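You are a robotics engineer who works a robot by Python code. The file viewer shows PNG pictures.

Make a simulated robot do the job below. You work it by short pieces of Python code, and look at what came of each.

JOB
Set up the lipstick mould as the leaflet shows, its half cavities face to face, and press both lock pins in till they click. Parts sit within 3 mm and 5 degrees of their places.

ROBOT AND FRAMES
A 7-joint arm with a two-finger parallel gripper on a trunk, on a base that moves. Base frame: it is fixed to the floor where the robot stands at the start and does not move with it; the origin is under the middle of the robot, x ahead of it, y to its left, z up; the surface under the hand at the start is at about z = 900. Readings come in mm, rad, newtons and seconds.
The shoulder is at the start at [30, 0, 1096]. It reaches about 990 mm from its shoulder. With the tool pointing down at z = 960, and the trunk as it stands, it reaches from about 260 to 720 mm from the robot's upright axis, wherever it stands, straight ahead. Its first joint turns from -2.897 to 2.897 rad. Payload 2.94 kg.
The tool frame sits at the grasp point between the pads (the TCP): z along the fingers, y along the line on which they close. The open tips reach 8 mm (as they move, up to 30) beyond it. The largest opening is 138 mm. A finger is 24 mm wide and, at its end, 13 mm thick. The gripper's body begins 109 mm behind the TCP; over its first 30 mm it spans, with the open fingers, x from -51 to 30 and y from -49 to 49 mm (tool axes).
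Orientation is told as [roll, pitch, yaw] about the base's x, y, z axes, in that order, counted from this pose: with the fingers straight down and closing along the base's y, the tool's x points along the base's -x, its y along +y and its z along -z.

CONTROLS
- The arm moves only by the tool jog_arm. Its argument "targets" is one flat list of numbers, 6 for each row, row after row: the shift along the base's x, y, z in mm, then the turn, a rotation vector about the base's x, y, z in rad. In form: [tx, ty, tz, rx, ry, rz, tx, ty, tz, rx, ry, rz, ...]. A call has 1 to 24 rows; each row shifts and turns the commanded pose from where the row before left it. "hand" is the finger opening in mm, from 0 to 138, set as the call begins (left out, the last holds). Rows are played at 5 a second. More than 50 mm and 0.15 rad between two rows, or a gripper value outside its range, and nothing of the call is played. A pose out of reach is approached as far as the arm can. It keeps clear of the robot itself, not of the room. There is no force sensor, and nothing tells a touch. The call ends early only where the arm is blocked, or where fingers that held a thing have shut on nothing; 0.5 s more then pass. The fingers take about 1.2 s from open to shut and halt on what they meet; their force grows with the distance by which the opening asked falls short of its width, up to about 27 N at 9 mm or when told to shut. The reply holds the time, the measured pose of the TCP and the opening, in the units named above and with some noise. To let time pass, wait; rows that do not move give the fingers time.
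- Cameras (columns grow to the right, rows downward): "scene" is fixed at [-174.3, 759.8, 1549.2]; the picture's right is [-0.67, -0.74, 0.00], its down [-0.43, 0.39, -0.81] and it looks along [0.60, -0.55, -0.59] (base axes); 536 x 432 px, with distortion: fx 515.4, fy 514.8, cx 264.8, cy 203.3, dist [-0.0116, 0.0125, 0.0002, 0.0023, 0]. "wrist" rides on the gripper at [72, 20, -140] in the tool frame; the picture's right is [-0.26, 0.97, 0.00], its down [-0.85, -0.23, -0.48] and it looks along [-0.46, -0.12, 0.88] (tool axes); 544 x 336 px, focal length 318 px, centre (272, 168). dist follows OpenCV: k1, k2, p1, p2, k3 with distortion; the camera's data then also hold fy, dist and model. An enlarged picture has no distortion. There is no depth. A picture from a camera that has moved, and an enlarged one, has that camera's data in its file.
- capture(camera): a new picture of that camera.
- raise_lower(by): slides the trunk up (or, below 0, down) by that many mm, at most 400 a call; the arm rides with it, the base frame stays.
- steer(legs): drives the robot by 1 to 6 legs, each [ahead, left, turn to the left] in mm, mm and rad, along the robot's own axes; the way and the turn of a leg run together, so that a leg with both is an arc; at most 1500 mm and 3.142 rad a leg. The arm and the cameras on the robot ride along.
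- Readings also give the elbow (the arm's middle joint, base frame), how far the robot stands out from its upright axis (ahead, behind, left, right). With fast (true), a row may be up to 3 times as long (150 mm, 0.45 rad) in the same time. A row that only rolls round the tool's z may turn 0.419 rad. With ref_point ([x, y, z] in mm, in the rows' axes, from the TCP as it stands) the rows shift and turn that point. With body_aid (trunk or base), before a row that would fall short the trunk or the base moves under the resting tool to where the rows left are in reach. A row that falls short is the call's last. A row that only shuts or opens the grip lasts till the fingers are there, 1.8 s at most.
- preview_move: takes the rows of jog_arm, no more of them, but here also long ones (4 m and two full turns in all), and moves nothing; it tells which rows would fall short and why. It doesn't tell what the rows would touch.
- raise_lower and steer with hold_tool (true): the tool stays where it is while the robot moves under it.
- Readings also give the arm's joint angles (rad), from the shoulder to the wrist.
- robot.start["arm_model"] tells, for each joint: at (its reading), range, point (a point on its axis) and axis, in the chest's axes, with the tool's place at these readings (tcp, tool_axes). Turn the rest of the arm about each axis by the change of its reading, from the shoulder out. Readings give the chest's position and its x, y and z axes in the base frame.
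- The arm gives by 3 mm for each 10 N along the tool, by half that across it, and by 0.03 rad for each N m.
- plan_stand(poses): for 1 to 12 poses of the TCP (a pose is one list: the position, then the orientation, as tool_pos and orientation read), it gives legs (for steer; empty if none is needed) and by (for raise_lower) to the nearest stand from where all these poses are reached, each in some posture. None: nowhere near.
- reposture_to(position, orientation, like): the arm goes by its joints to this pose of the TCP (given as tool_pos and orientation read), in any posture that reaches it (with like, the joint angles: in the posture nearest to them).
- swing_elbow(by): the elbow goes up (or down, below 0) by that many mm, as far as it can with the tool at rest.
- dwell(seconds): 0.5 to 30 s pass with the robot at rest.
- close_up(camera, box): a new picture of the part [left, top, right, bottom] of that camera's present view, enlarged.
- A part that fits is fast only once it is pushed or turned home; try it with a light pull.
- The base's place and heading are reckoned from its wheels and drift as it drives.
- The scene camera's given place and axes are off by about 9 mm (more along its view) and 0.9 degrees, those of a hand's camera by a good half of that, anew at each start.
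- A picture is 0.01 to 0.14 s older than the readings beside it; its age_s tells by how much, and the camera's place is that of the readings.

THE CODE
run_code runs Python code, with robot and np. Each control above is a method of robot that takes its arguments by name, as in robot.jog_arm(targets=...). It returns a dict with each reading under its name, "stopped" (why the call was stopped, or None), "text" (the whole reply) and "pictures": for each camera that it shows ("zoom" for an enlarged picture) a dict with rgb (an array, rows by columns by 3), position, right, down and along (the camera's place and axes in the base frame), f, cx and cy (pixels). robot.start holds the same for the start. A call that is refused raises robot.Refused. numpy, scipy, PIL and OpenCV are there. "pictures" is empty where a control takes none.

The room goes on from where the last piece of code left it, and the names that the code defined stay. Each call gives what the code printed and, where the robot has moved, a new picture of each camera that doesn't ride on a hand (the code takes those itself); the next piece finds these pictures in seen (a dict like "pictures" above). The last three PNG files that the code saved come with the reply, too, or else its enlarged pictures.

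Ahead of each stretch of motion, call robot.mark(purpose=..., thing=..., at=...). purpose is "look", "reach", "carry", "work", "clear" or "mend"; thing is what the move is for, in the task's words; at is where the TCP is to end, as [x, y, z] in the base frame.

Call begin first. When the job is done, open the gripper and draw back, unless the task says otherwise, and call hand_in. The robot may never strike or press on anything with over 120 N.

Request:
begin()

```text
The code runs in /workdir/runs/start0.
t: 0.0
tool_pos: [359.0, 213.2, 1250.4]
orientation: [-0.001, 0.001, 0.0]
width: 138.1
joint angles: [-0.583, 0.038, -0.007, 1.433, 0.0, 1.67, 0.574]
elbow: [69.9, 25.4, 1454.2]
trunk travel left (down, up): [-316.0, 138.0]
robot x, y, heading: [-3.4, -0.4, -0.005]
stands out: [411.0, 283.0, 307.0, 283.0]
chest position: [0.2, -0.7, 1095.9]
chest axes: [[1.0, 0.0, 0.0], [0.0, 1.0, 0.0], [0.0, 0.0, 1.0]]
at 0 s; pictures: scene
```

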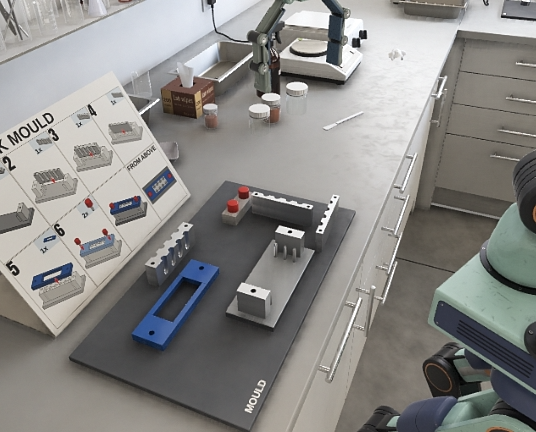

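```python
from PIL import Image
import cv2, json
print({k:v for k,v in robot.start.items() if k not in('pictures',)})
def save(p,n,s=1):
    im=Image.fromarray(p['rgb'] if isinstance(p,dict) else p)
    if s!=1: im=im.resize((int(im.width*s),int(im.height*s)),Image.LANCZOS)
    im.save(n)
r=robot.capture(camera='wrist'); w0=r['pictures']['wrist']; save(w0,'w0.png',2)
print({k:v for k,v in w0.items() if k!='rgb'})
r=robot.close_up(camera='scene',box=[0,60,200,340]); z=r['pictures']['zoom']; print(z['rgb'].shape,{k:v for k,v in z.items() if k!='rgb'}); save(z,'z1.png')
r=robot.close_up(camera='scene',box=[120,170,360,360]); z=r['pictures']['zoom']; save(z,'z2.png')
```

```text
{'stopped': None, 'text': 't: 0.0\ntool_pos: [359.0, 213.2, 1250.4]\norientation: [-0.001, 0.001, 0.0]\nwidth: 138.1\njoint angles: [-0.583, 0.038, -0.007, 1.433, 0.0, 1.67, 0.574]\nelbow: [69.9, 25.4, 1454.2]\ntrunk travel left (down, up): [-316.0, 138.0]\nrobot x, y, heading: [-3.4, -0.4, -0.005]\nstands out: [411.0, 283.0, 307.0, 283.0]\nchest position: [0.2, -0.7, 1095.9]\nchest axes: [[1.0, 0.0, 0.0], [0.0, 1.0, 0.0], [0.0, 0.0, 1.0]]', 't': 0.0, 'tool_pos': [359.0, 213.2, 1250.4], 'orientation': [-0.001, 0.001, 0.0], 'width': 138.1, 'joint angles': [-0.583, 0.038, -0.007, 1.433, 0.0, 1.67, 0.574], 'elbow': [69.9, 25.4, 1454.2], 'trunk travel left (down, up)': [-316.0, 138.0], 'robot x, y, heading': [-3.4, -0.4, -0.005], 'stands out': [411.0, 283.0, 307.0, 283.0], 'chest position': [0.2, -0.7, 1095.9], 'chest axes': [[1.0, 0.0, 0.0], [0.0, 1.0, 0.0], [0.0, 0.0, 1.0]], 'arm_model': {'at': [-0.58259, 0.0384, -0.00768, 1.43361, 0.00017, 1.66976, 0.57491], 'range': [[-2.86234, 2.86234], [-1.46608, 2.05949], [-2.56563, 2.56563], [0.03491, 2.56563], [-2.86234, 2.86234], [-2.00713, 2.00713], [-3.00197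, 3.00197]], 'point': [[30.0, 0.0, -140.0], [30.0, 0.0, 0.0], [33.5, 2.3, 107.9], [70.2, 26.2, 358.4], [160.9, 85.0, 403.5], [359.7, 213.7, 427.0], [359.7, 213.7, 357.0]], 'axis': [[0.0, 0.0, -1.0], [-0.5501, 0.8351, 0.0], [0.032, 0.0211, 0.9993], [-0.5438, 0.8392, -0.0003], [0.8351, 0.5411, 0.0987], [-0.5438, 0.8392, -0.0001], [0.0, -0.0001, -1.0]], 'slides': [False, False, False, False, False, False, False], 'tcp': [359.7, 213.7, 155.0], 'tool_axes': [[-1.0, 0.0, 0.0], [0.0, 1.0, -0.0001], [0.0, -0.0001, -1.0]]}}
{'position': array([ 287.8,  234.1, 1389.4]), 'right': array([ 2.607e-01,  9.655e-01, -3.000e-04]), 'down': array([ 0.8488, -0.2289,  0.4766]), 'along': array([ 0.4601, -0.1244, -0.8791]), 'f': 317.5, 'cx': 272.0, 'cy': 168.0, 'age_s': 0.02}
(434, 536, 3) {'position': array([-174.3,  759.8, 1549.2]), 'right': array([-0.673 , -0.7396,  0.    ]), 'down': array([-0.4331,  0.3941, -0.8106]), 'along': array([ 0.5996, -0.5456, -0.5856]), 'f': 793.9, 'cx': 438.7, 'cy': 222.1, 'age_s': 0.065}
at 0 s; pictures: w0.png, z1.png, z2.png
```

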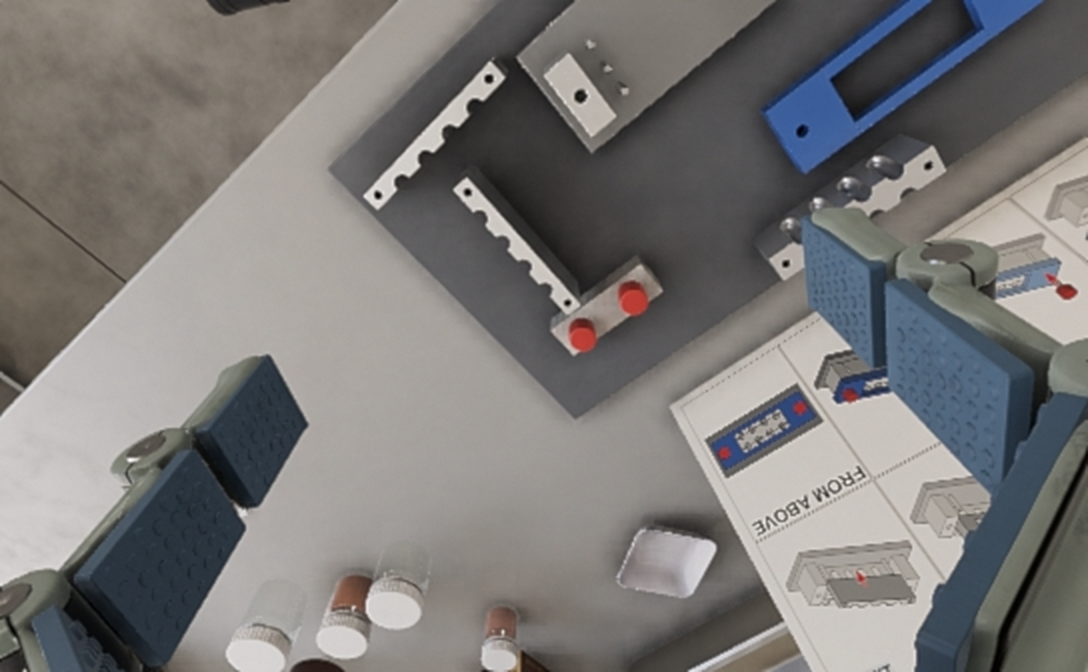

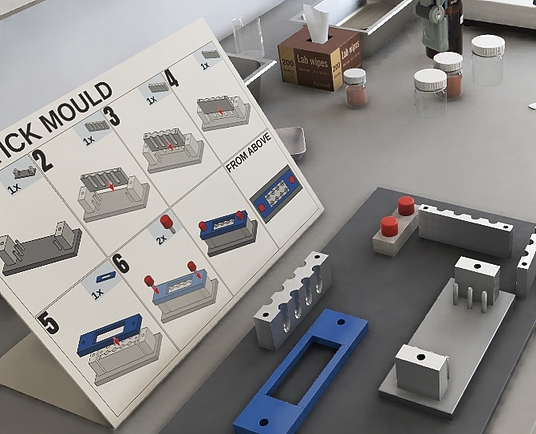

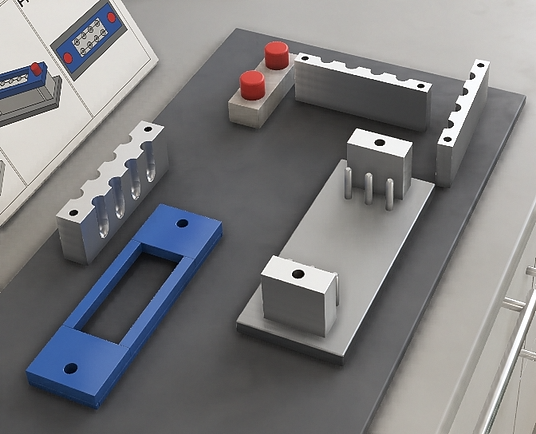

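```python
def cu(cam,box,n,s=1.6):
    z=robot.close_up(camera=cam,box=box)['pictures']['zoom']; save(z,n,s); return z
za=cu('scene',[0,140,90,235],'a.png',2)
zb=cu('scene',[60,85,160,180],'b.png',2)
zc=cu('scene',[95,150,190,235],'c.png',2)
```

```text
at 0 s; pictures: a.png, b.png, c.png
```

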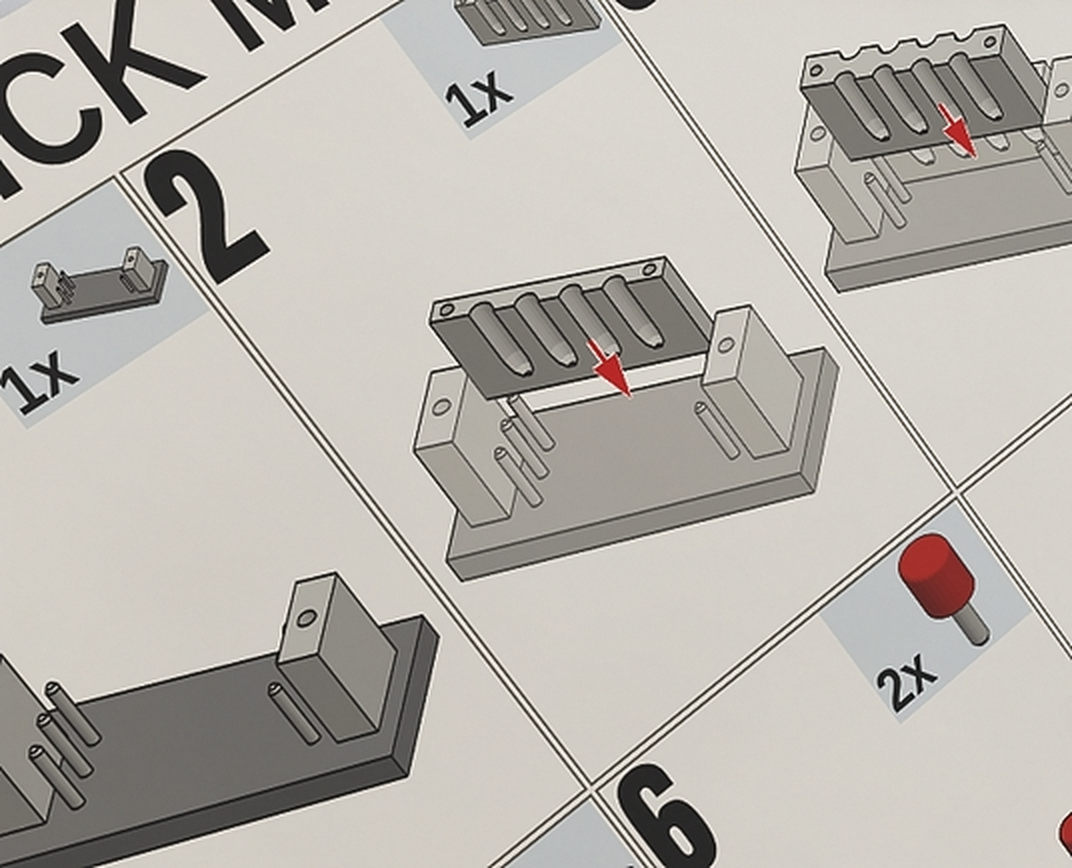

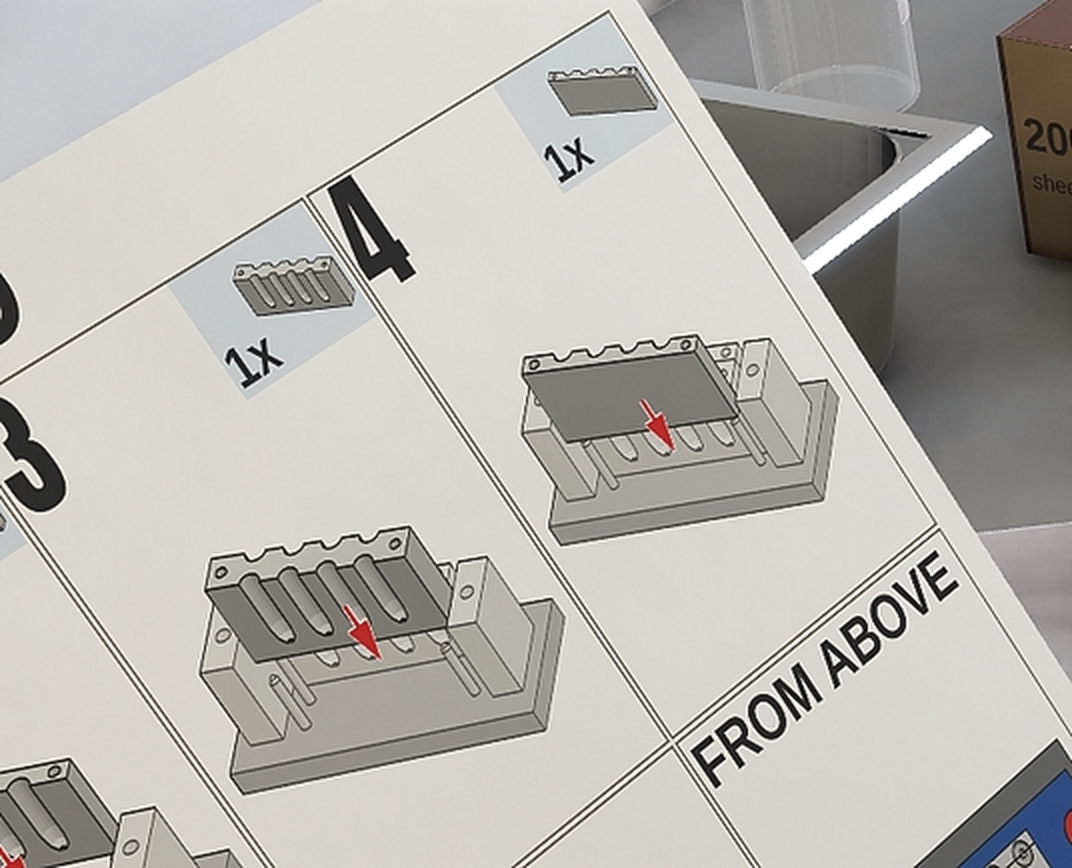

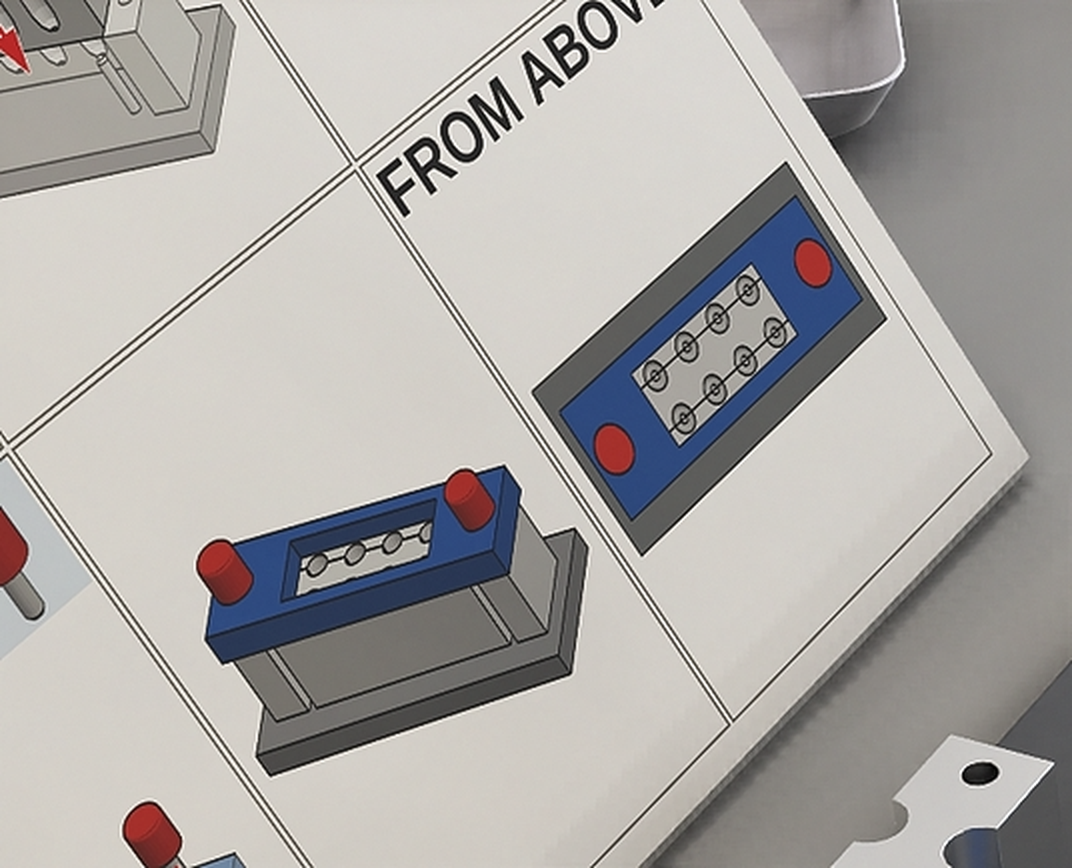

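```python
zd=cu('scene',[10,215,130,320],'a.png',2)
ze=cu('wrist',[330,150,480,320],'b.png',2)
zf=cu('scene',[215,215,335,335],'c.png',2)
```

```text
at 0 s; pictures: a.png, b.png, c.png
```

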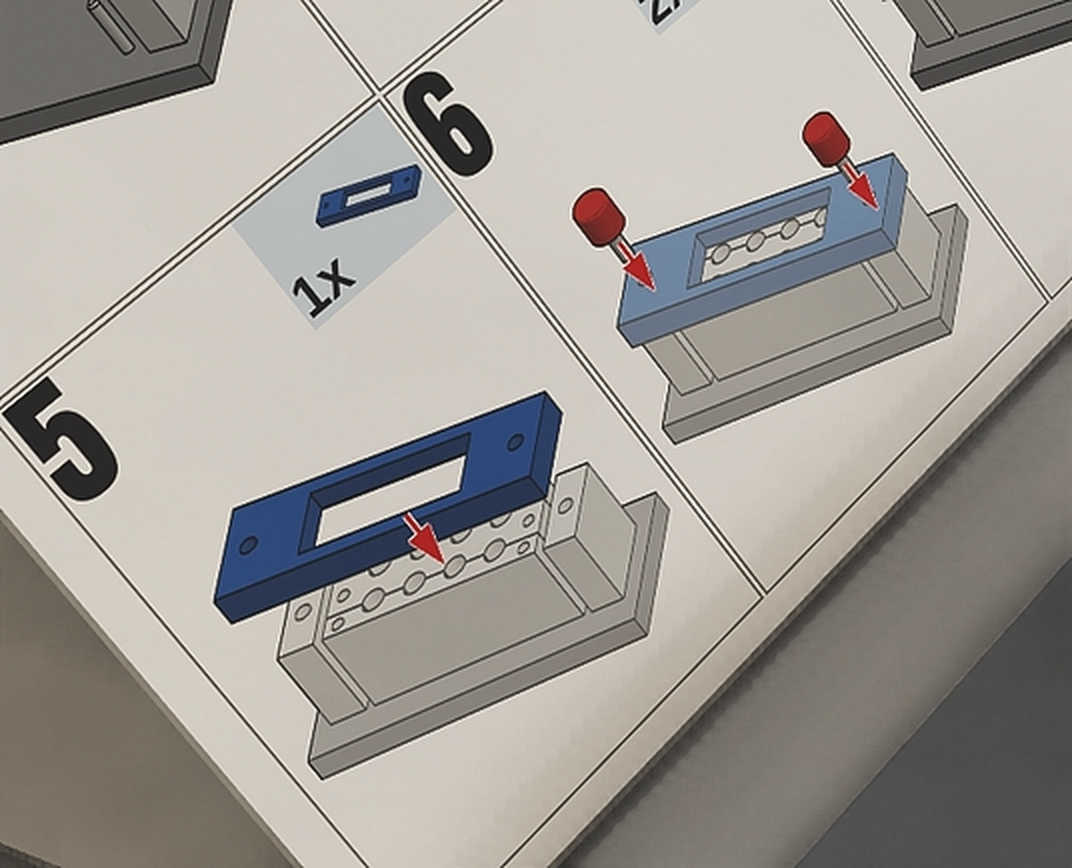

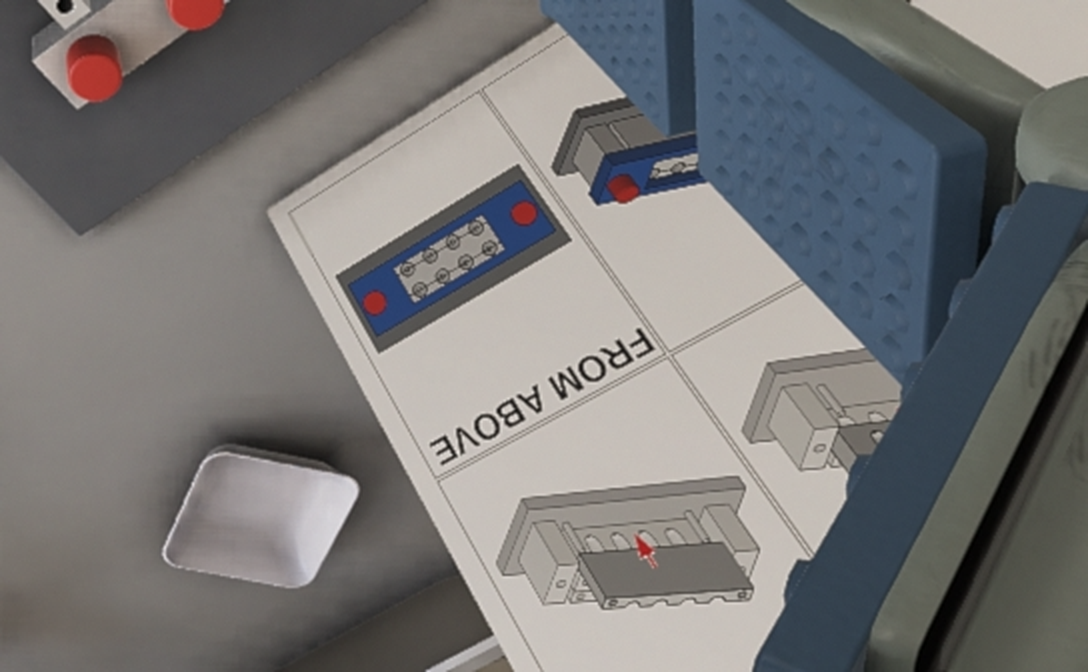

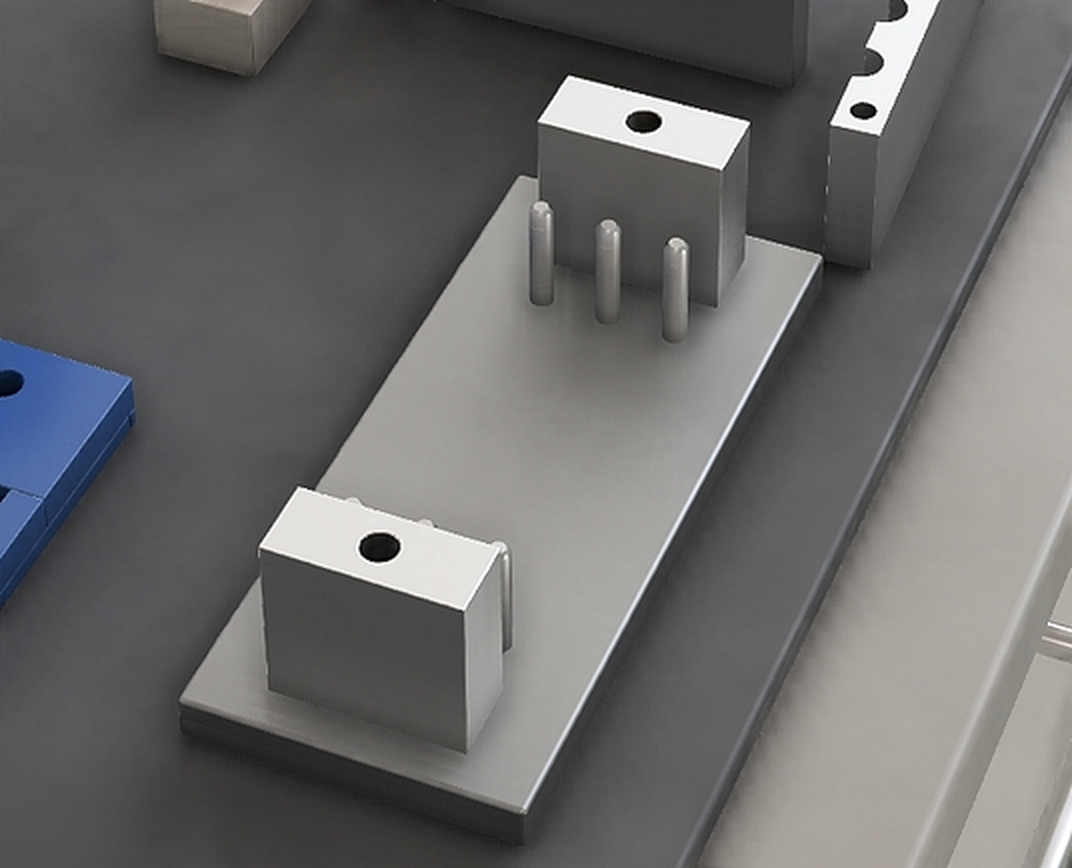

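```python
import time, pickle
from scipy.spatial.transform import Rotation as Rot
np.set_printoptions(precision=3,suppress=True,linewidth=160)
CAM={'scene':dict(W=536,H=432,f=515.1,cx=264.8,cy=203.3),'wrist':dict(W=544,H=336,f=317.5,cx=272.,cy=168.)}
def mosaic(cam,box=None,s=4):
    c=CAM[cam]
    if box is None: box=[0,0,c['W'],c['H']]
    tw,th=c['W']/s,c['H']/s
    nx=int(np.ceil((box[2]-box[0]-tw)/(tw*0.9)))+1; ny=int(np.ceil((box[3]-box[1]-th)/(th*0.9)))+1
    xs=np.linspace(box[0],max(box[0],box[2]-tw),max(nx,1)); ys=np.linspace(box[1],max(box[1],box[3]-th),max(ny,1))
    F=c['f']*s; CX=(c['cx']-box[0])*s; CY=(c['cy']-box[1])*s
    W=int((box[2]-box[0])*s);H=int((box[3]-box[1])*s)
    acc=np.zeros((H,W,3),np.float32); ws=np.zeros((H,W),np.float32)
    Z=[];rs=[]
    for y in ys:
        for x in xs:
            b=[int(round(x)),int(round(y)),min(c['W'],int(round(x+tw))),min(c['H'],int(round(y+th)))]
            r=robot.close_up(camera=cam,box=b); z=r['pictures']['zoom']; Z.append(z); rs.append(r)
            k=F/z['f']
            M=np.array([[k,0,CX-k*z['cx']],[0,k,CY-k*z['cy']]])
            h,w=z['rgb'].shape[:2]
            wt=np.minimum.outer(np.minimum(np.arange(h),np.arange(h)[::-1]),np.minimum(np.arange(w),np.arange(w)[::-1])).clip(0,20).astype(np.float32)+1e-3
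            wi=cv2.warpAffine(wt,M,(W,H))
            acc+=cv2.warpAffine(z['rgb'].astype(np.float32),M,(W,H),flags=cv2.INTER_CUBIC,borderMode=cv2.BORDER_REPLICATE)*wi[...,None]; ws+=wi
    out=dict(rgb=(acc/np.maximum(ws,1e-6)[...,None]).clip(0,255).astype(np.uint8),f=F,cx=CX,cy=CY,cam=cam)
    for k in('position','right','down','along'): out[k]=np.mean([z[k] for z in Z],0)
    out['sd']=np.std([z['position'] for z in Z],0); out['keys']=list(rs[0].keys())
    return out
t=time.time()
S0=mosaic('scene',[60,170,370,432],5); print(time.time()-t)
W0=mosaic('wrist',[140,0,544,230],5); print(time.time()-t)
print({k:v for k,v in W0.items() if k!='rgb'})
save(S0,'a.png');save(W0,'b.png')
r=robot.capture(camera='wrist'); print(r['text'], r.keys())
```

```text
13.003422021865845
26.439350843429565
{'f': 1587.5, 'cx': 660.0, 'cy': 840.0, 'cam': 'wrist', 'position': array([ 287.8,  234.1, 1389.4]), 'right': array([ 0.261,  0.966, -0.   ]), 'down': array([ 0.849, -0.229,  0.477]), 'along': array([ 0.46 , -0.124, -0.879]), 'sd': array([0., 0., 0.]), 'keys': ['stopped', 'text', '4.99 times; it has an f, cx and cy of its own', 'pictures']}
taken dict_keys(['stopped', 'text', 'taken', 'pictures'])
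at 0 s; pictures: a.png
```

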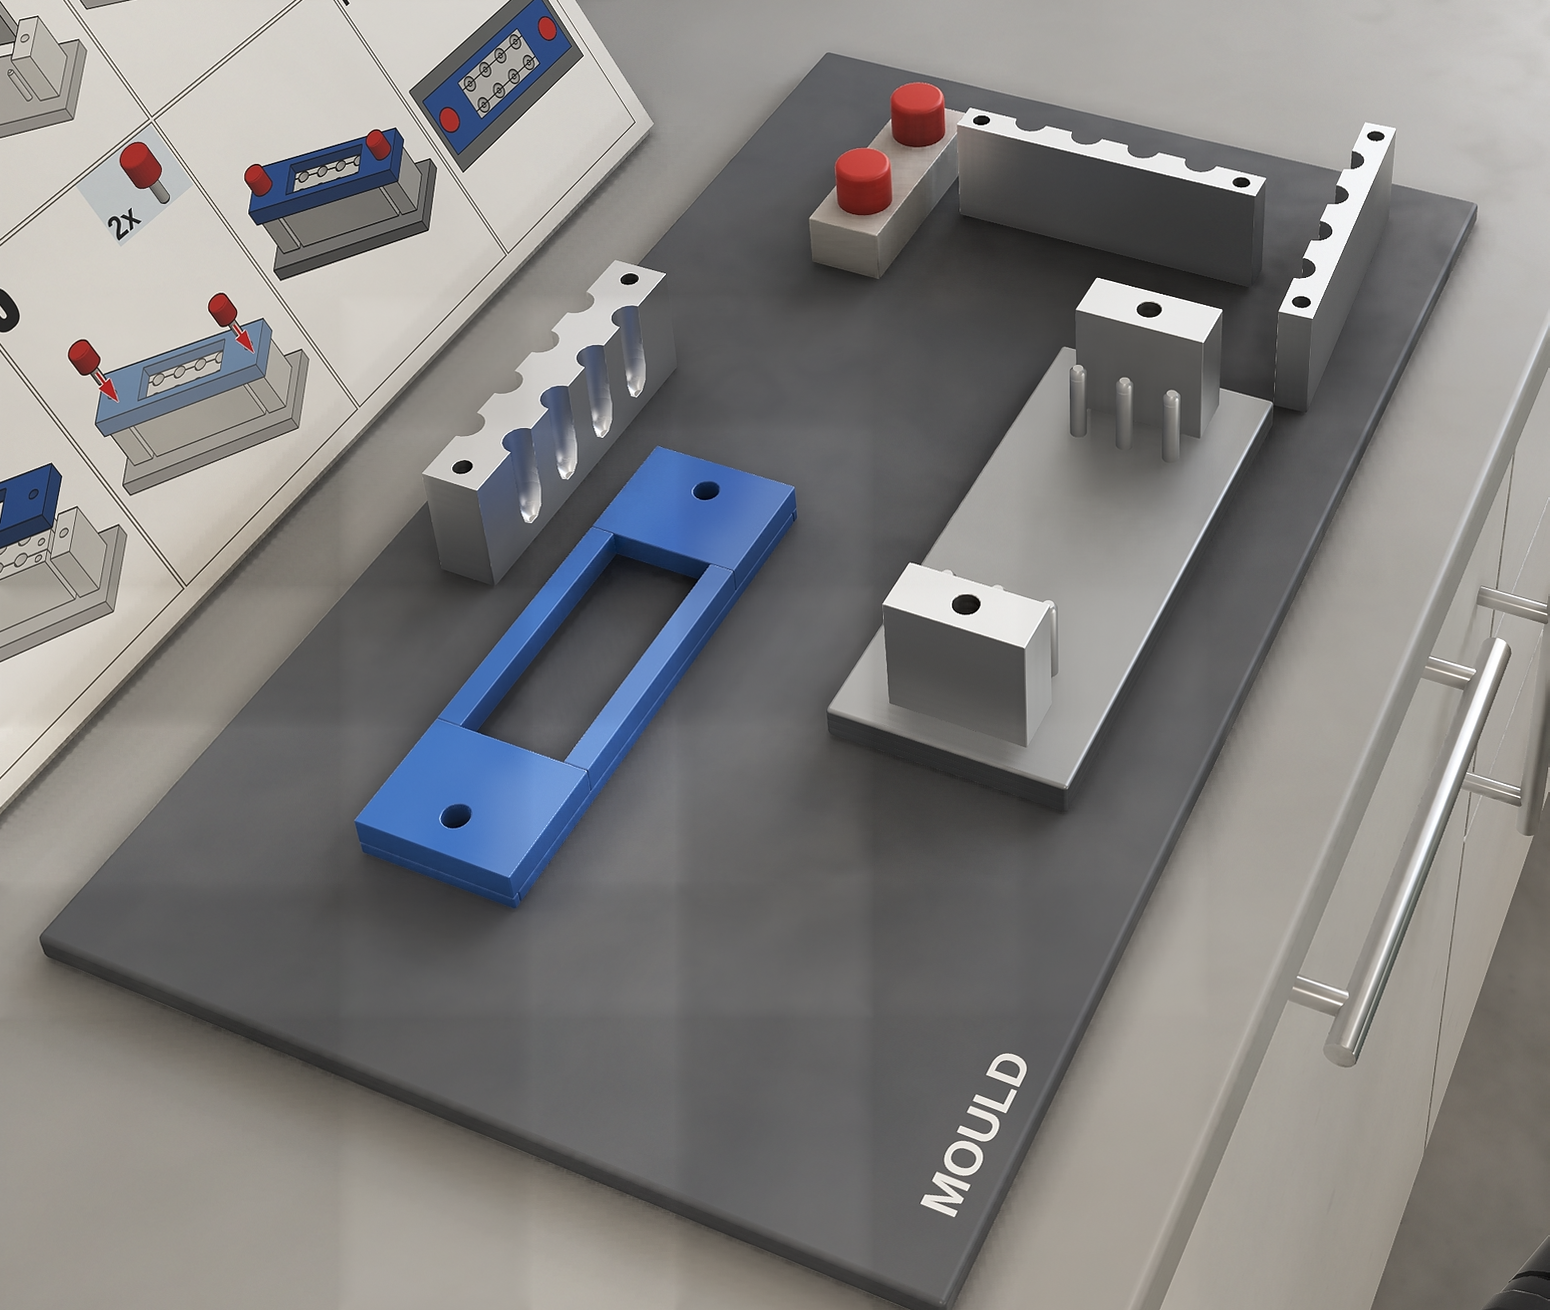

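View /workdir/runs/start0/b.png

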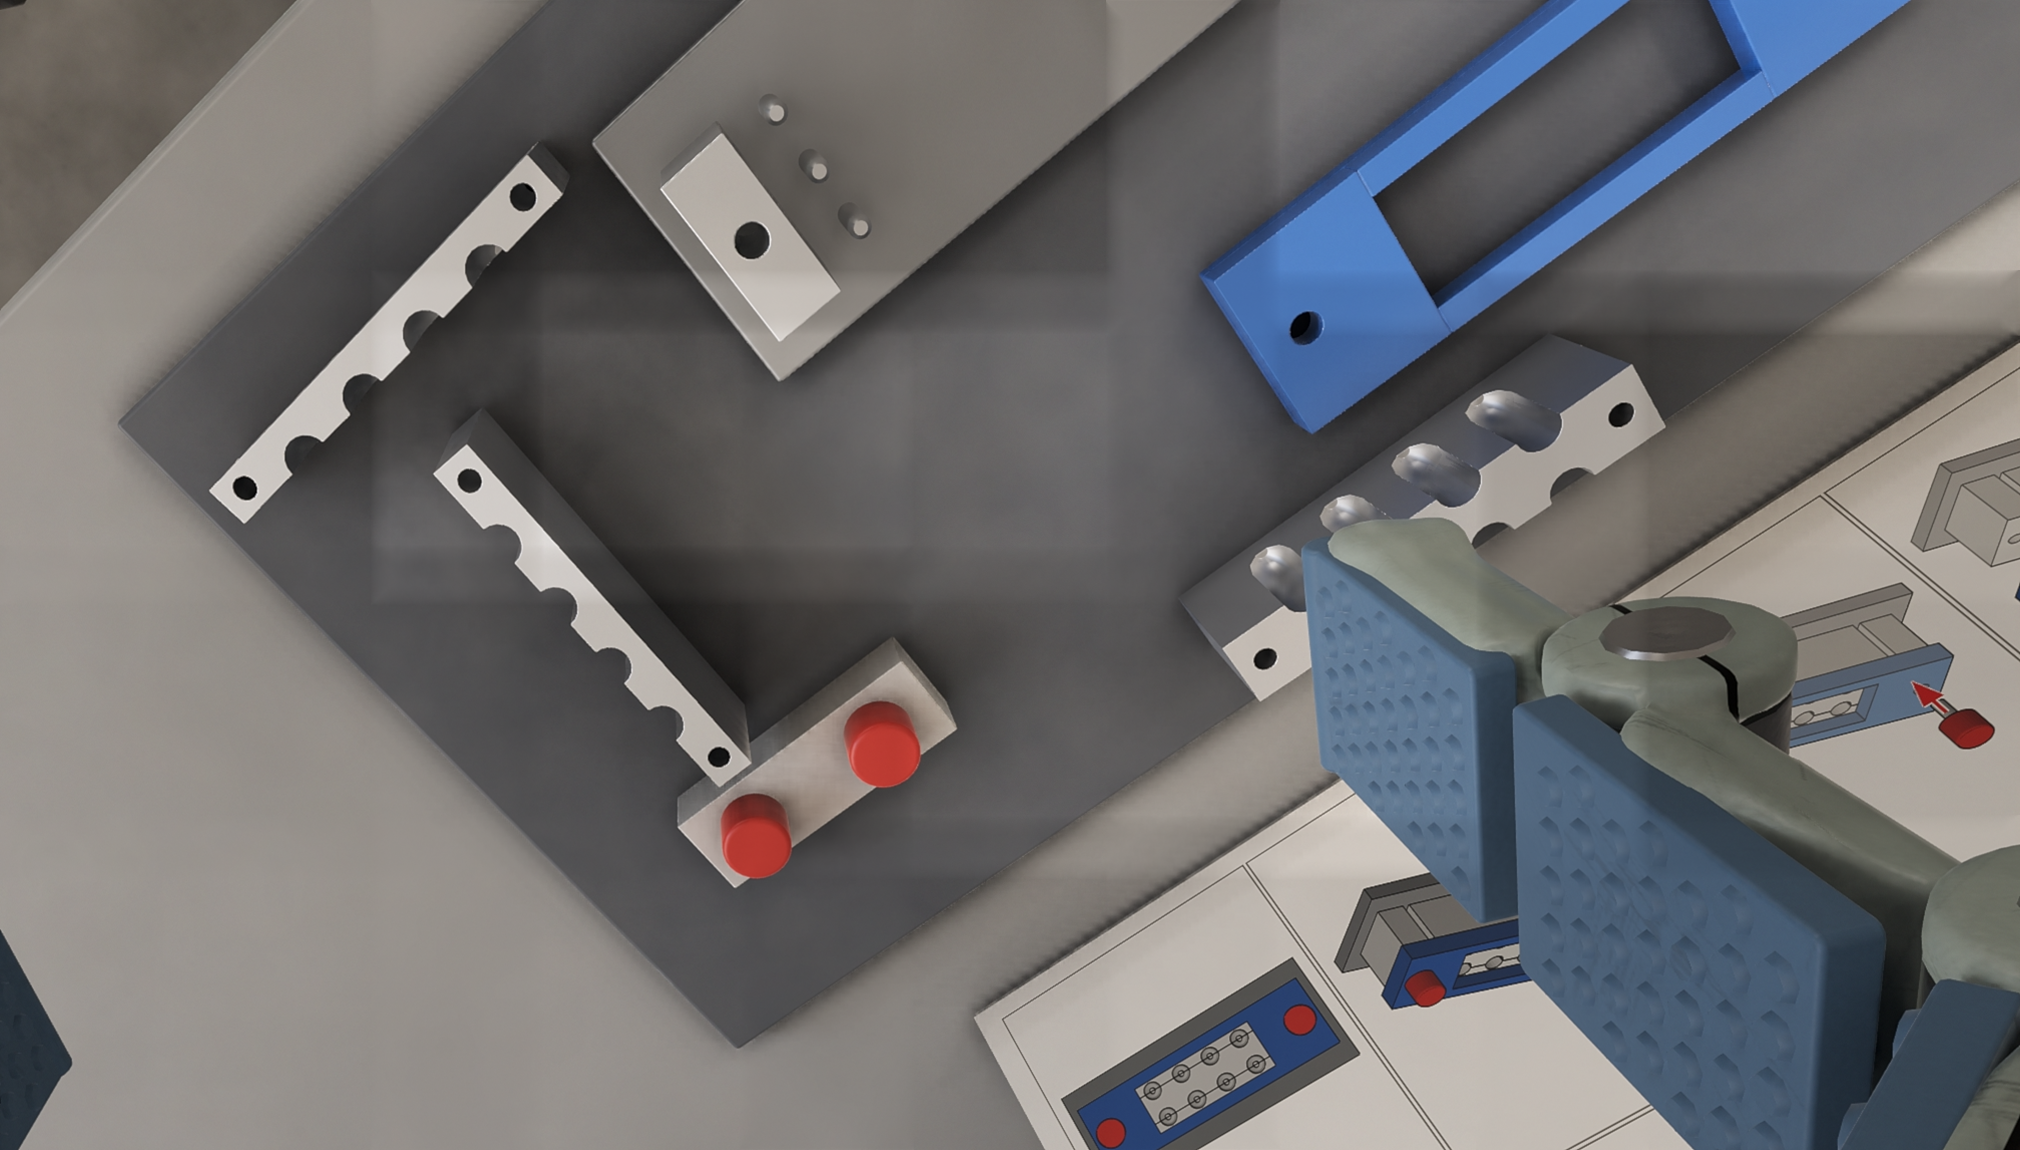

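```python
def Rm(p):
    R=np.array([p['right'],p['down'],p['along']],float).T
    u,s,v=np.linalg.svd(R); return u@v
def ray(p,uv):
    d=Rm(p)@np.array([(uv[0]-p['cx'])/p['f'],(uv[1]-p['cy'])/p['f'],1.]); return np.array(p['position'],float),d/np.linalg.norm(d)
def proj(p,X):
    c=(np.asarray(X,float)-p['position'])@Rm(p); return np.stack([p['f']*c[...,0]/c[...,2]+p['cx'],p['f']*c[...,1]/c[...,2]+p['cy']],-1)
def tri(obs):
    A=np.zeros((3,3));b=np.zeros(3);rs=[ray(p,uv) for p,uv in obs]
    for o,d in rs:
        M=np.eye(3)-np.outer(d,d);A+=M;b+=M@o
    X=np.linalg.solve(A,b); return X,[np.linalg.norm(np.cross(X-o,d)) for o,d in rs]
def onz(p,uv,z):
    o,d=ray(p,uv); return o+d*(z-o[2])/d[2]
oS={'A1':(1301,302),'A2':(1375,135),'B1':(1241,182),'B2':(981,120),'M1':(629,279),'M2':(462,466),'F1':(706,490),'F2':(456,815),'P1':(1149,309),'P2':(965,604),'D1a':(1172,394),'D1b':(1125,381),'D1c':(1078,369),'R1':(918,97),'R2':(863,165),'C1':(1477,205),'C2':(827,54)}
oW={'A1':(523,197),'A2':(245,488),'B1':(469,481),'B2':(718,757),'M1':(1265,659),'M2':(1621,414),'F1':(1306,327),'P1':(752,240),'D1a':(776,112),'D1b':(819,171),'D1c':(860,227),'R1':(757,848),'R2':(885,755),'C1':(118,425),'C2':(738,1047)}
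for k in oW: print(k,*tri([(S0,oS[k]),(W0,oW[k])]))
```

```text
A1 [320.397 180.486 941.267] [np.float64(8.621239257872508), np.float64(8.62123925787249)]
A2 [373.382  79.787 942.171] [np.float64(9.316888566299115), np.float64(9.316888566299149)]
B1 [387.812 143.184 943.03 ] [np.float64(8.953328801646686), np.float64(8.953328801646663)]
B2 [488.075 191.793 946.738] [np.float64(8.609113291454934), np.float64(8.609113291454772)]
M1 [500.157 357.568 945.687] [np.float64(7.678620796028653), np.float64(7.678620796028657)]
M2 [454.062 459.863 943.82 ] [np.float64(6.811333536770153), np.float64(6.811333536770171)]
F1 [415.908 387.197 912.63 ] [np.float64(7.540190845248251), np.float64(7.540190845248267)]
P1 [344.612 236.462 955.044] [np.float64(8.153758792304085), np.float64(8.153758792303973)]
D1a [318.366 249.997 938.375] [np.float64(8.120870010867453), np.float64(8.120870010867522)]
D1b [334.884 257.675 938.897] [np.float64(8.199842685439465), np.float64(8.199842685439421)]
D1c [351.284 265.4   939.029] [np.float64(8.040601192641969), np.float64(8.04060119264199)]
R1 [523.728 195.745 942.818] [np.float64(8.967592190530379), np.float64(8.967592190530166)]
R2 [503.543 241.79  940.675] [np.float64(8.606205786606036), np.float64(8.60620578660596)]
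C1 [354.47   31.193 891.477] [np.float64(10.255490803287563), np.float64(10.255490803287557)]
C2 [624.036 166.618 904.058] [np.float64(9.665749904116899), np.float64(9.665749904116943)]
at 0 s; pictures: none, as the robot has not moved
```

```python
from scipy.optimize import least_squares
R0=np.diag([-1.,1,-1])
def toolR(o): return Rot.from_euler('xyz',o).as_matrix()@R0
def Rz(a): return Rot.from_rotvec([0,0,a]).as_matrix()
def RV(v): return Rot.from_rotvec(v).as_matrix()
P={};PR={}
def addp(n,v,sd=None):
    v=np.atleast_1d(np.array(v,float)); P[n]=v.copy()
    if sd is not None: PR[n]=(v.copy(),np.broadcast_to(np.array(sd,float),v.shape).copy())
addp('c_scene',np.zeros(6),[6,6,12,.01,.01,.01]); addp('c_wrist',np.zeros(6),[3,3,6,.006,.006,.006])
addp('fs',[0,0],[.003,.003])
addp('zb',900,5)
dims=dict(pL=64,pH=40,pt=6,mt=12,ph=56,pr=3.5,bL=92,bW=40,bT=10,po=75,pl=9,pw=24,pz=50,por=4.5,dz=36,dy=18,fL=90,fW=28,fH=14,wL=46,wW=19,fr=4.5,rz=40,rr=10,cr=6.3,cs=23,dr=3)
for k,v in dims.items(): addp(k,v,10)
d2r=np.pi/180
# objects on the board: x,y,yaw
addp('o_base',[313,304,-65*d2r]);addp('o_A',[347,130,-62*d2r]);addp('o_B',[438,167,25*d2r]);addp('o_M',[477,408,-66*d2r]);addp('o_F',[378,450,-59*d2r])
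addp('o_R1',[523,195,0],[1e3,1e3,.01]);addp('o_R2',[503,241,0],[1e3,1e3,.01]);addp('o_C1',[354,31,0],[1e3,1e3,.01]);addp('o_C2',[624,166,0],[1e3,1e3,.01])
V={'S0':S0,'W0':W0}
addp('v_W0',np.zeros(6),[.3,.3,.3,.001,.001,.001])
def camof(vn,Q=None):
    Q=Q or P; p=V[vn]; R=Rm(p); c=Q['c_'+p['cam']].copy()
    if 'v_'+vn in Q: c=c+Q['v_'+vn]
    return p['position']+R@c[:3],R@RV(c[3:]),p['f']*(1+Q['fs'][int(p['cam']=='wrist')]),p['cx'],p['cy']
def cview(vn):
    t,R,f,cx,cy=camof(vn); return dict(position=t,right=R[:,0],down=R[:,1],along=R[:,2],f=f,cx=cx,cy=cy,rgb=V[vn]['rgb'])
def pj(c,X):
    q=(X-c[0])@c[1]; return np.stack([c[2]*q[...,0]/q[...,2]+c[3],c[2]*q[...,1]/q[...,2]+c[4]],-1)
def pose(on,Q=None):
    Q=Q or P; o=Q['o_'+on]
    if len(o)==3: return np.array([o[0],o[1],Q['zb'][0]]),Rz(o[2])
    return o[:3],Rz(o[5])@RV([o[3],o[4],0])
def D(Q=None):
    Q=Q or P; return {k:Q[k][0] for k in dims}
PT=[]
def ob(vn,on,expr,uv,sd=1.5): PT.append((vn,on,compile(expr,'e','eval'),np.array(uv,float),sd,expr))
loc={'A1':('A','-ph,0,pH'),'A2':('A','ph,0,pH'),'B1':('B','-ph,0,pH'),'B2':('B','ph,0,pH'),'M1':('M','ph,0,pH'),'M2':('M','-ph,0,pH'),'F1':('F','po,0,fH'),'F2':('F','-po,0,fH'),'P1':('base','po,0,pz'),'P2':('base','-po,0,pz'),'D1a':('base','ph,-dy,dz'),'D1b':('base','ph,0,dz'),'D1c':('base','ph,dy,dz'),'R1':('R1','0,0,rz'),'R2':('R2','0,0,rz'),'C1':('C1','0,0,0'),'C2':('C2','0,0,0')}
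for k in oS: ob('S0',*loc[k],oS[k])
for k in oW: ob('W0',*loc[k],oW[k])
for vn,on,L in [('S0','base',{'bL,bW,bT':(1064,347),'bL,-bW,bT':(1273,402),'-bL,-bW,bT':(1066,788),'-bL,bW,bT':(828,711),'-bL,-bW,0':(1064,810),'po+pl,pw,pz':(1098,278),'po+pl,-pw,pz':(1222,310),'po-pl,-pw,pz':(1204,342),'po-pl,pw,pz':(1076,309),'-po+pl,pw,pz':(911,563),'-po+pl,-pw,pz':(1049,603),'-po-pl,-pw,pz':(1025,647),'-po-pl,pw,pz':(882,605),'-po-pl,-pw,bT':(1026,746),'-po-pl,pw,bT':(889,703)}),
('W0','base',{'bL,-bW,bT':(593,145),'bL,bW,bT':(780,380),'po+pl,-pw,pz':(661,188),'po-pl,-pw,pz':(722,134),'po-pl,pw,pz':(839,290),'po+pl,pw,pz':(780,341)}),
('S0','A',{'pL,pt,pH':(1367,123),'pL,-pt,pH':(1396,128),'-pL,-pt,pH':(1311,318),'-pL,pt,pH':(1279,312),'-pL,-pt,0':(1305,411)}),
('W0','A',{'-pL,-pt,pH':(528,156),'-pL,pt,pH':(563,190),'pL,-pt,pH':(209,490),'pL,pt,pH':(244,523)}),
('S0','B',{'pL,pt,pH':(958,124),'pL,-pt,pH':(970,108),'-pL,-pt,pH':(1266,178),'-pL,pt,pH':(1257,196),'-pL,pt,0':(1250,285),'pL,pt,0':(961,212)}),
('W0','B',{'-pL,pt,pH':(470,444),'-pL,-pt,pH':(433,473),'pL,pt,pH':(751,763),'pL,-pt,pH':(720,787),'-pL,pt,0':(483,408)}),
('S0','M',{'pL,mt,pH':(617,261),'pL,-mt,pH':(667,273),'-pL,-mt,pH':(477,489),'-pL,mt,pH':(423,473),'-pL,-mt,0':(493,585),'-pL,mt,0':(443,570)}),
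('W0','M',{'pL,-mt,pH':(1222,650),'pL,mt,pH':(1259,701),'-pL,-mt,pH':(1632,365),'-pL,mt,pH':(1665,427),'-pL,-mt,0':(1553,335),'pL,-mt,0':(1180,600)}),
('S0','F',{'fL,fW,fH':(659,446),'fL,-fW,fH':(795,487),'-fL,-fW,fH':(511,878),'-fL,fW,fH':(355,822),'wL,wW,fH':(614,534),'wL,-wW,fH':(712,564),'-wL,-wW,fH':(566,762),'-wL,wW,fH':(463,726),'-fL,-fW,0':(516,907),'-fL,fW,0':(361,852)}),
('W0','F',{'fL,-fW,fH':(1213,280),'fL,fW,fH':(1311,433),'wL,-wW,fH':(1374,197),'wL,wW,fH':(1437,307),'-wL,wW,fH':(1760,69)})]:
    for e,uv in L.items(): ob(vn,on,e,uv)
EXTRA=[]
def resid(Q,free,pts=True):
    d=D(Q); C={v:camof(v,Q) for v in V}; O={}; out=[]
    if pts:
      for vn,on,e,uv,sd,_ in PT:
        if on not in O: O[on]=pose(on,Q)
        t,R=O[on]; out.append((pj(C[vn],t+R@np.array(eval(e,{},d),float))-uv)/sd)
    for fn in EXTRA: out.append(fn(Q,C,d))
    for n in free:
        if n in PR: out.append((Q[n]-PR[n][0])/PR[n][1])
    return np.concatenate(out)
def solve(free=None,pts=True,show=True,loss='soft_l1'):
    free=list(free or P.keys()); sz=np.cumsum([0]+[len(P[n]) for n in free])
    def unp(x):
        Q=dict(P); Q.update({n:x[sz[i]:sz[i+1]] for i,n in enumerate(free)}); return Q
    s=least_squares(lambda x:resid(unp(x),free,pts),np.concatenate([P[n] for n in free]),loss=loss,f_scale=2.,x_scale='jac',max_nfev=25)
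    P.update({k:v.copy() for k,v in unp(s.x).items()})
    sd=np.sqrt(np.diag(np.linalg.pinv(s.jac.T@s.jac)))
    if show:
        print('rms',np.sqrt(np.mean(s.fun**2)),len(s.fun))
        print(' '.join(f"{n}={P[n][0]:.2f}({sd[sz[i]]:.2f})" for i,n in enumerate(free) if len(P[n])==1))
        for i,n in enumerate(free):
            if len(P[n])>1: print(n,np.round(P[n],4).tolist(),'+-',np.round(sd[sz[i]:sz[i+1]],4).tolist())
solve()
```

```text
rms 0.5154252278595629 260
zb=899.48(4.31) pL=64.53(0.69) pH=45.19(0.57) pt=6.26(0.14) mt=10.73(0.21) ph=56.40(0.61) pr=3.50(10.00) bL=100.05(1.08) bW=42.04(0.48) bT=10.89(0.50) po=79.96(0.85) pl=9.92(0.18) pw=24.45(0.29) pz=57.10(0.75) por=4.50(10.00) dz=41.60(0.69) dy=18.17(0.30) fL=93.96(1.00) fW=28.41(0.36) fH=14.18(0.41) wL=47.86(0.53) wW=19.36(0.29) fr=4.50(10.00) rz=39.65(0.95) rr=10.00(10.00) cr=6.30(10.00) cs=23.00(10.00) dr=3.00(10.00)
c_scene [2.1705, -0.2431, 6.8527, 0.0011, -0.0166, 0.0082] +- [4.0685, 3.2477, 9.3446, 0.002, 0.0043, 0.0032]
c_wrist [0.6471, 0.1058, -1.5034, 0.0088, -0.002, 0.003] +- [2.8372, 2.8505, 4.6354, 0.0036, 0.0033, 0.0045]
fs [-0.0001, 0.0] +- [0.0028, 0.0028]
o_base [313.414, 315.5028, -1.14] +- [3.6271, 3.1216, 0.0052]
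o_A [348.5725, 138.0969, -1.0861] +- [3.8033, 3.3523, 0.0055]
o_B [441.1609, 173.8639, 0.4272] +- [3.9931, 3.3697, 0.0057]
o_M [480.5588, 414.4327, -1.139] +- [4.0751, 3.7472, 0.0056]
o_F [384.8132, 465.6258, -1.1385] +- [3.7883, 3.871, 0.0053]
o_R1 [529.4904, 200.6029, -0.0] +- [4.4679, 3.5166, 0.01]
o_R2 [507.8627, 247.3214, 0.0] +- [4.2917, 3.4093, 0.01]
o_C1 [354.9999, 43.2437, 0.0] +- [4.0455, 3.919, 0.01]
o_C2 [631.4916, 171.0604, -0.0] +- [5.2722, 3.8828, 0.01]
v_W0 [0.0064, 0.0011, -0.0037, 0.0002, -0.0001, 0.0001] +- [0.2998, 0.2999, 0.2999, 0.001, 0.001, 0.001]
at 0 s; pictures: none, as the robot has not moved
```

```python
W0f=mosaic('wrist',[60,90,544,290],4); save(W0f,'a.png')
S0f=mosaic('scene',[240,0,360,100],6); save(S0f,'b.png',1.5)
st=robot.start
print(robot.preview_move(targets=[82,-39,-230,0,0,0.427, 0,0,-55,0,0,0, 0,0,70,0,0,0, -112,149,0,0,0,-1.567,0,0,-60,0,0,0, 150,90,0,0,0,0, -132,-276,0,0,0,0, 36,327,-30,0,0,0, 145,-265,0,0,0,0])['text'])
```

```text
every row is in reach
at 0 s; pictures: scene, a.png, b.png
```

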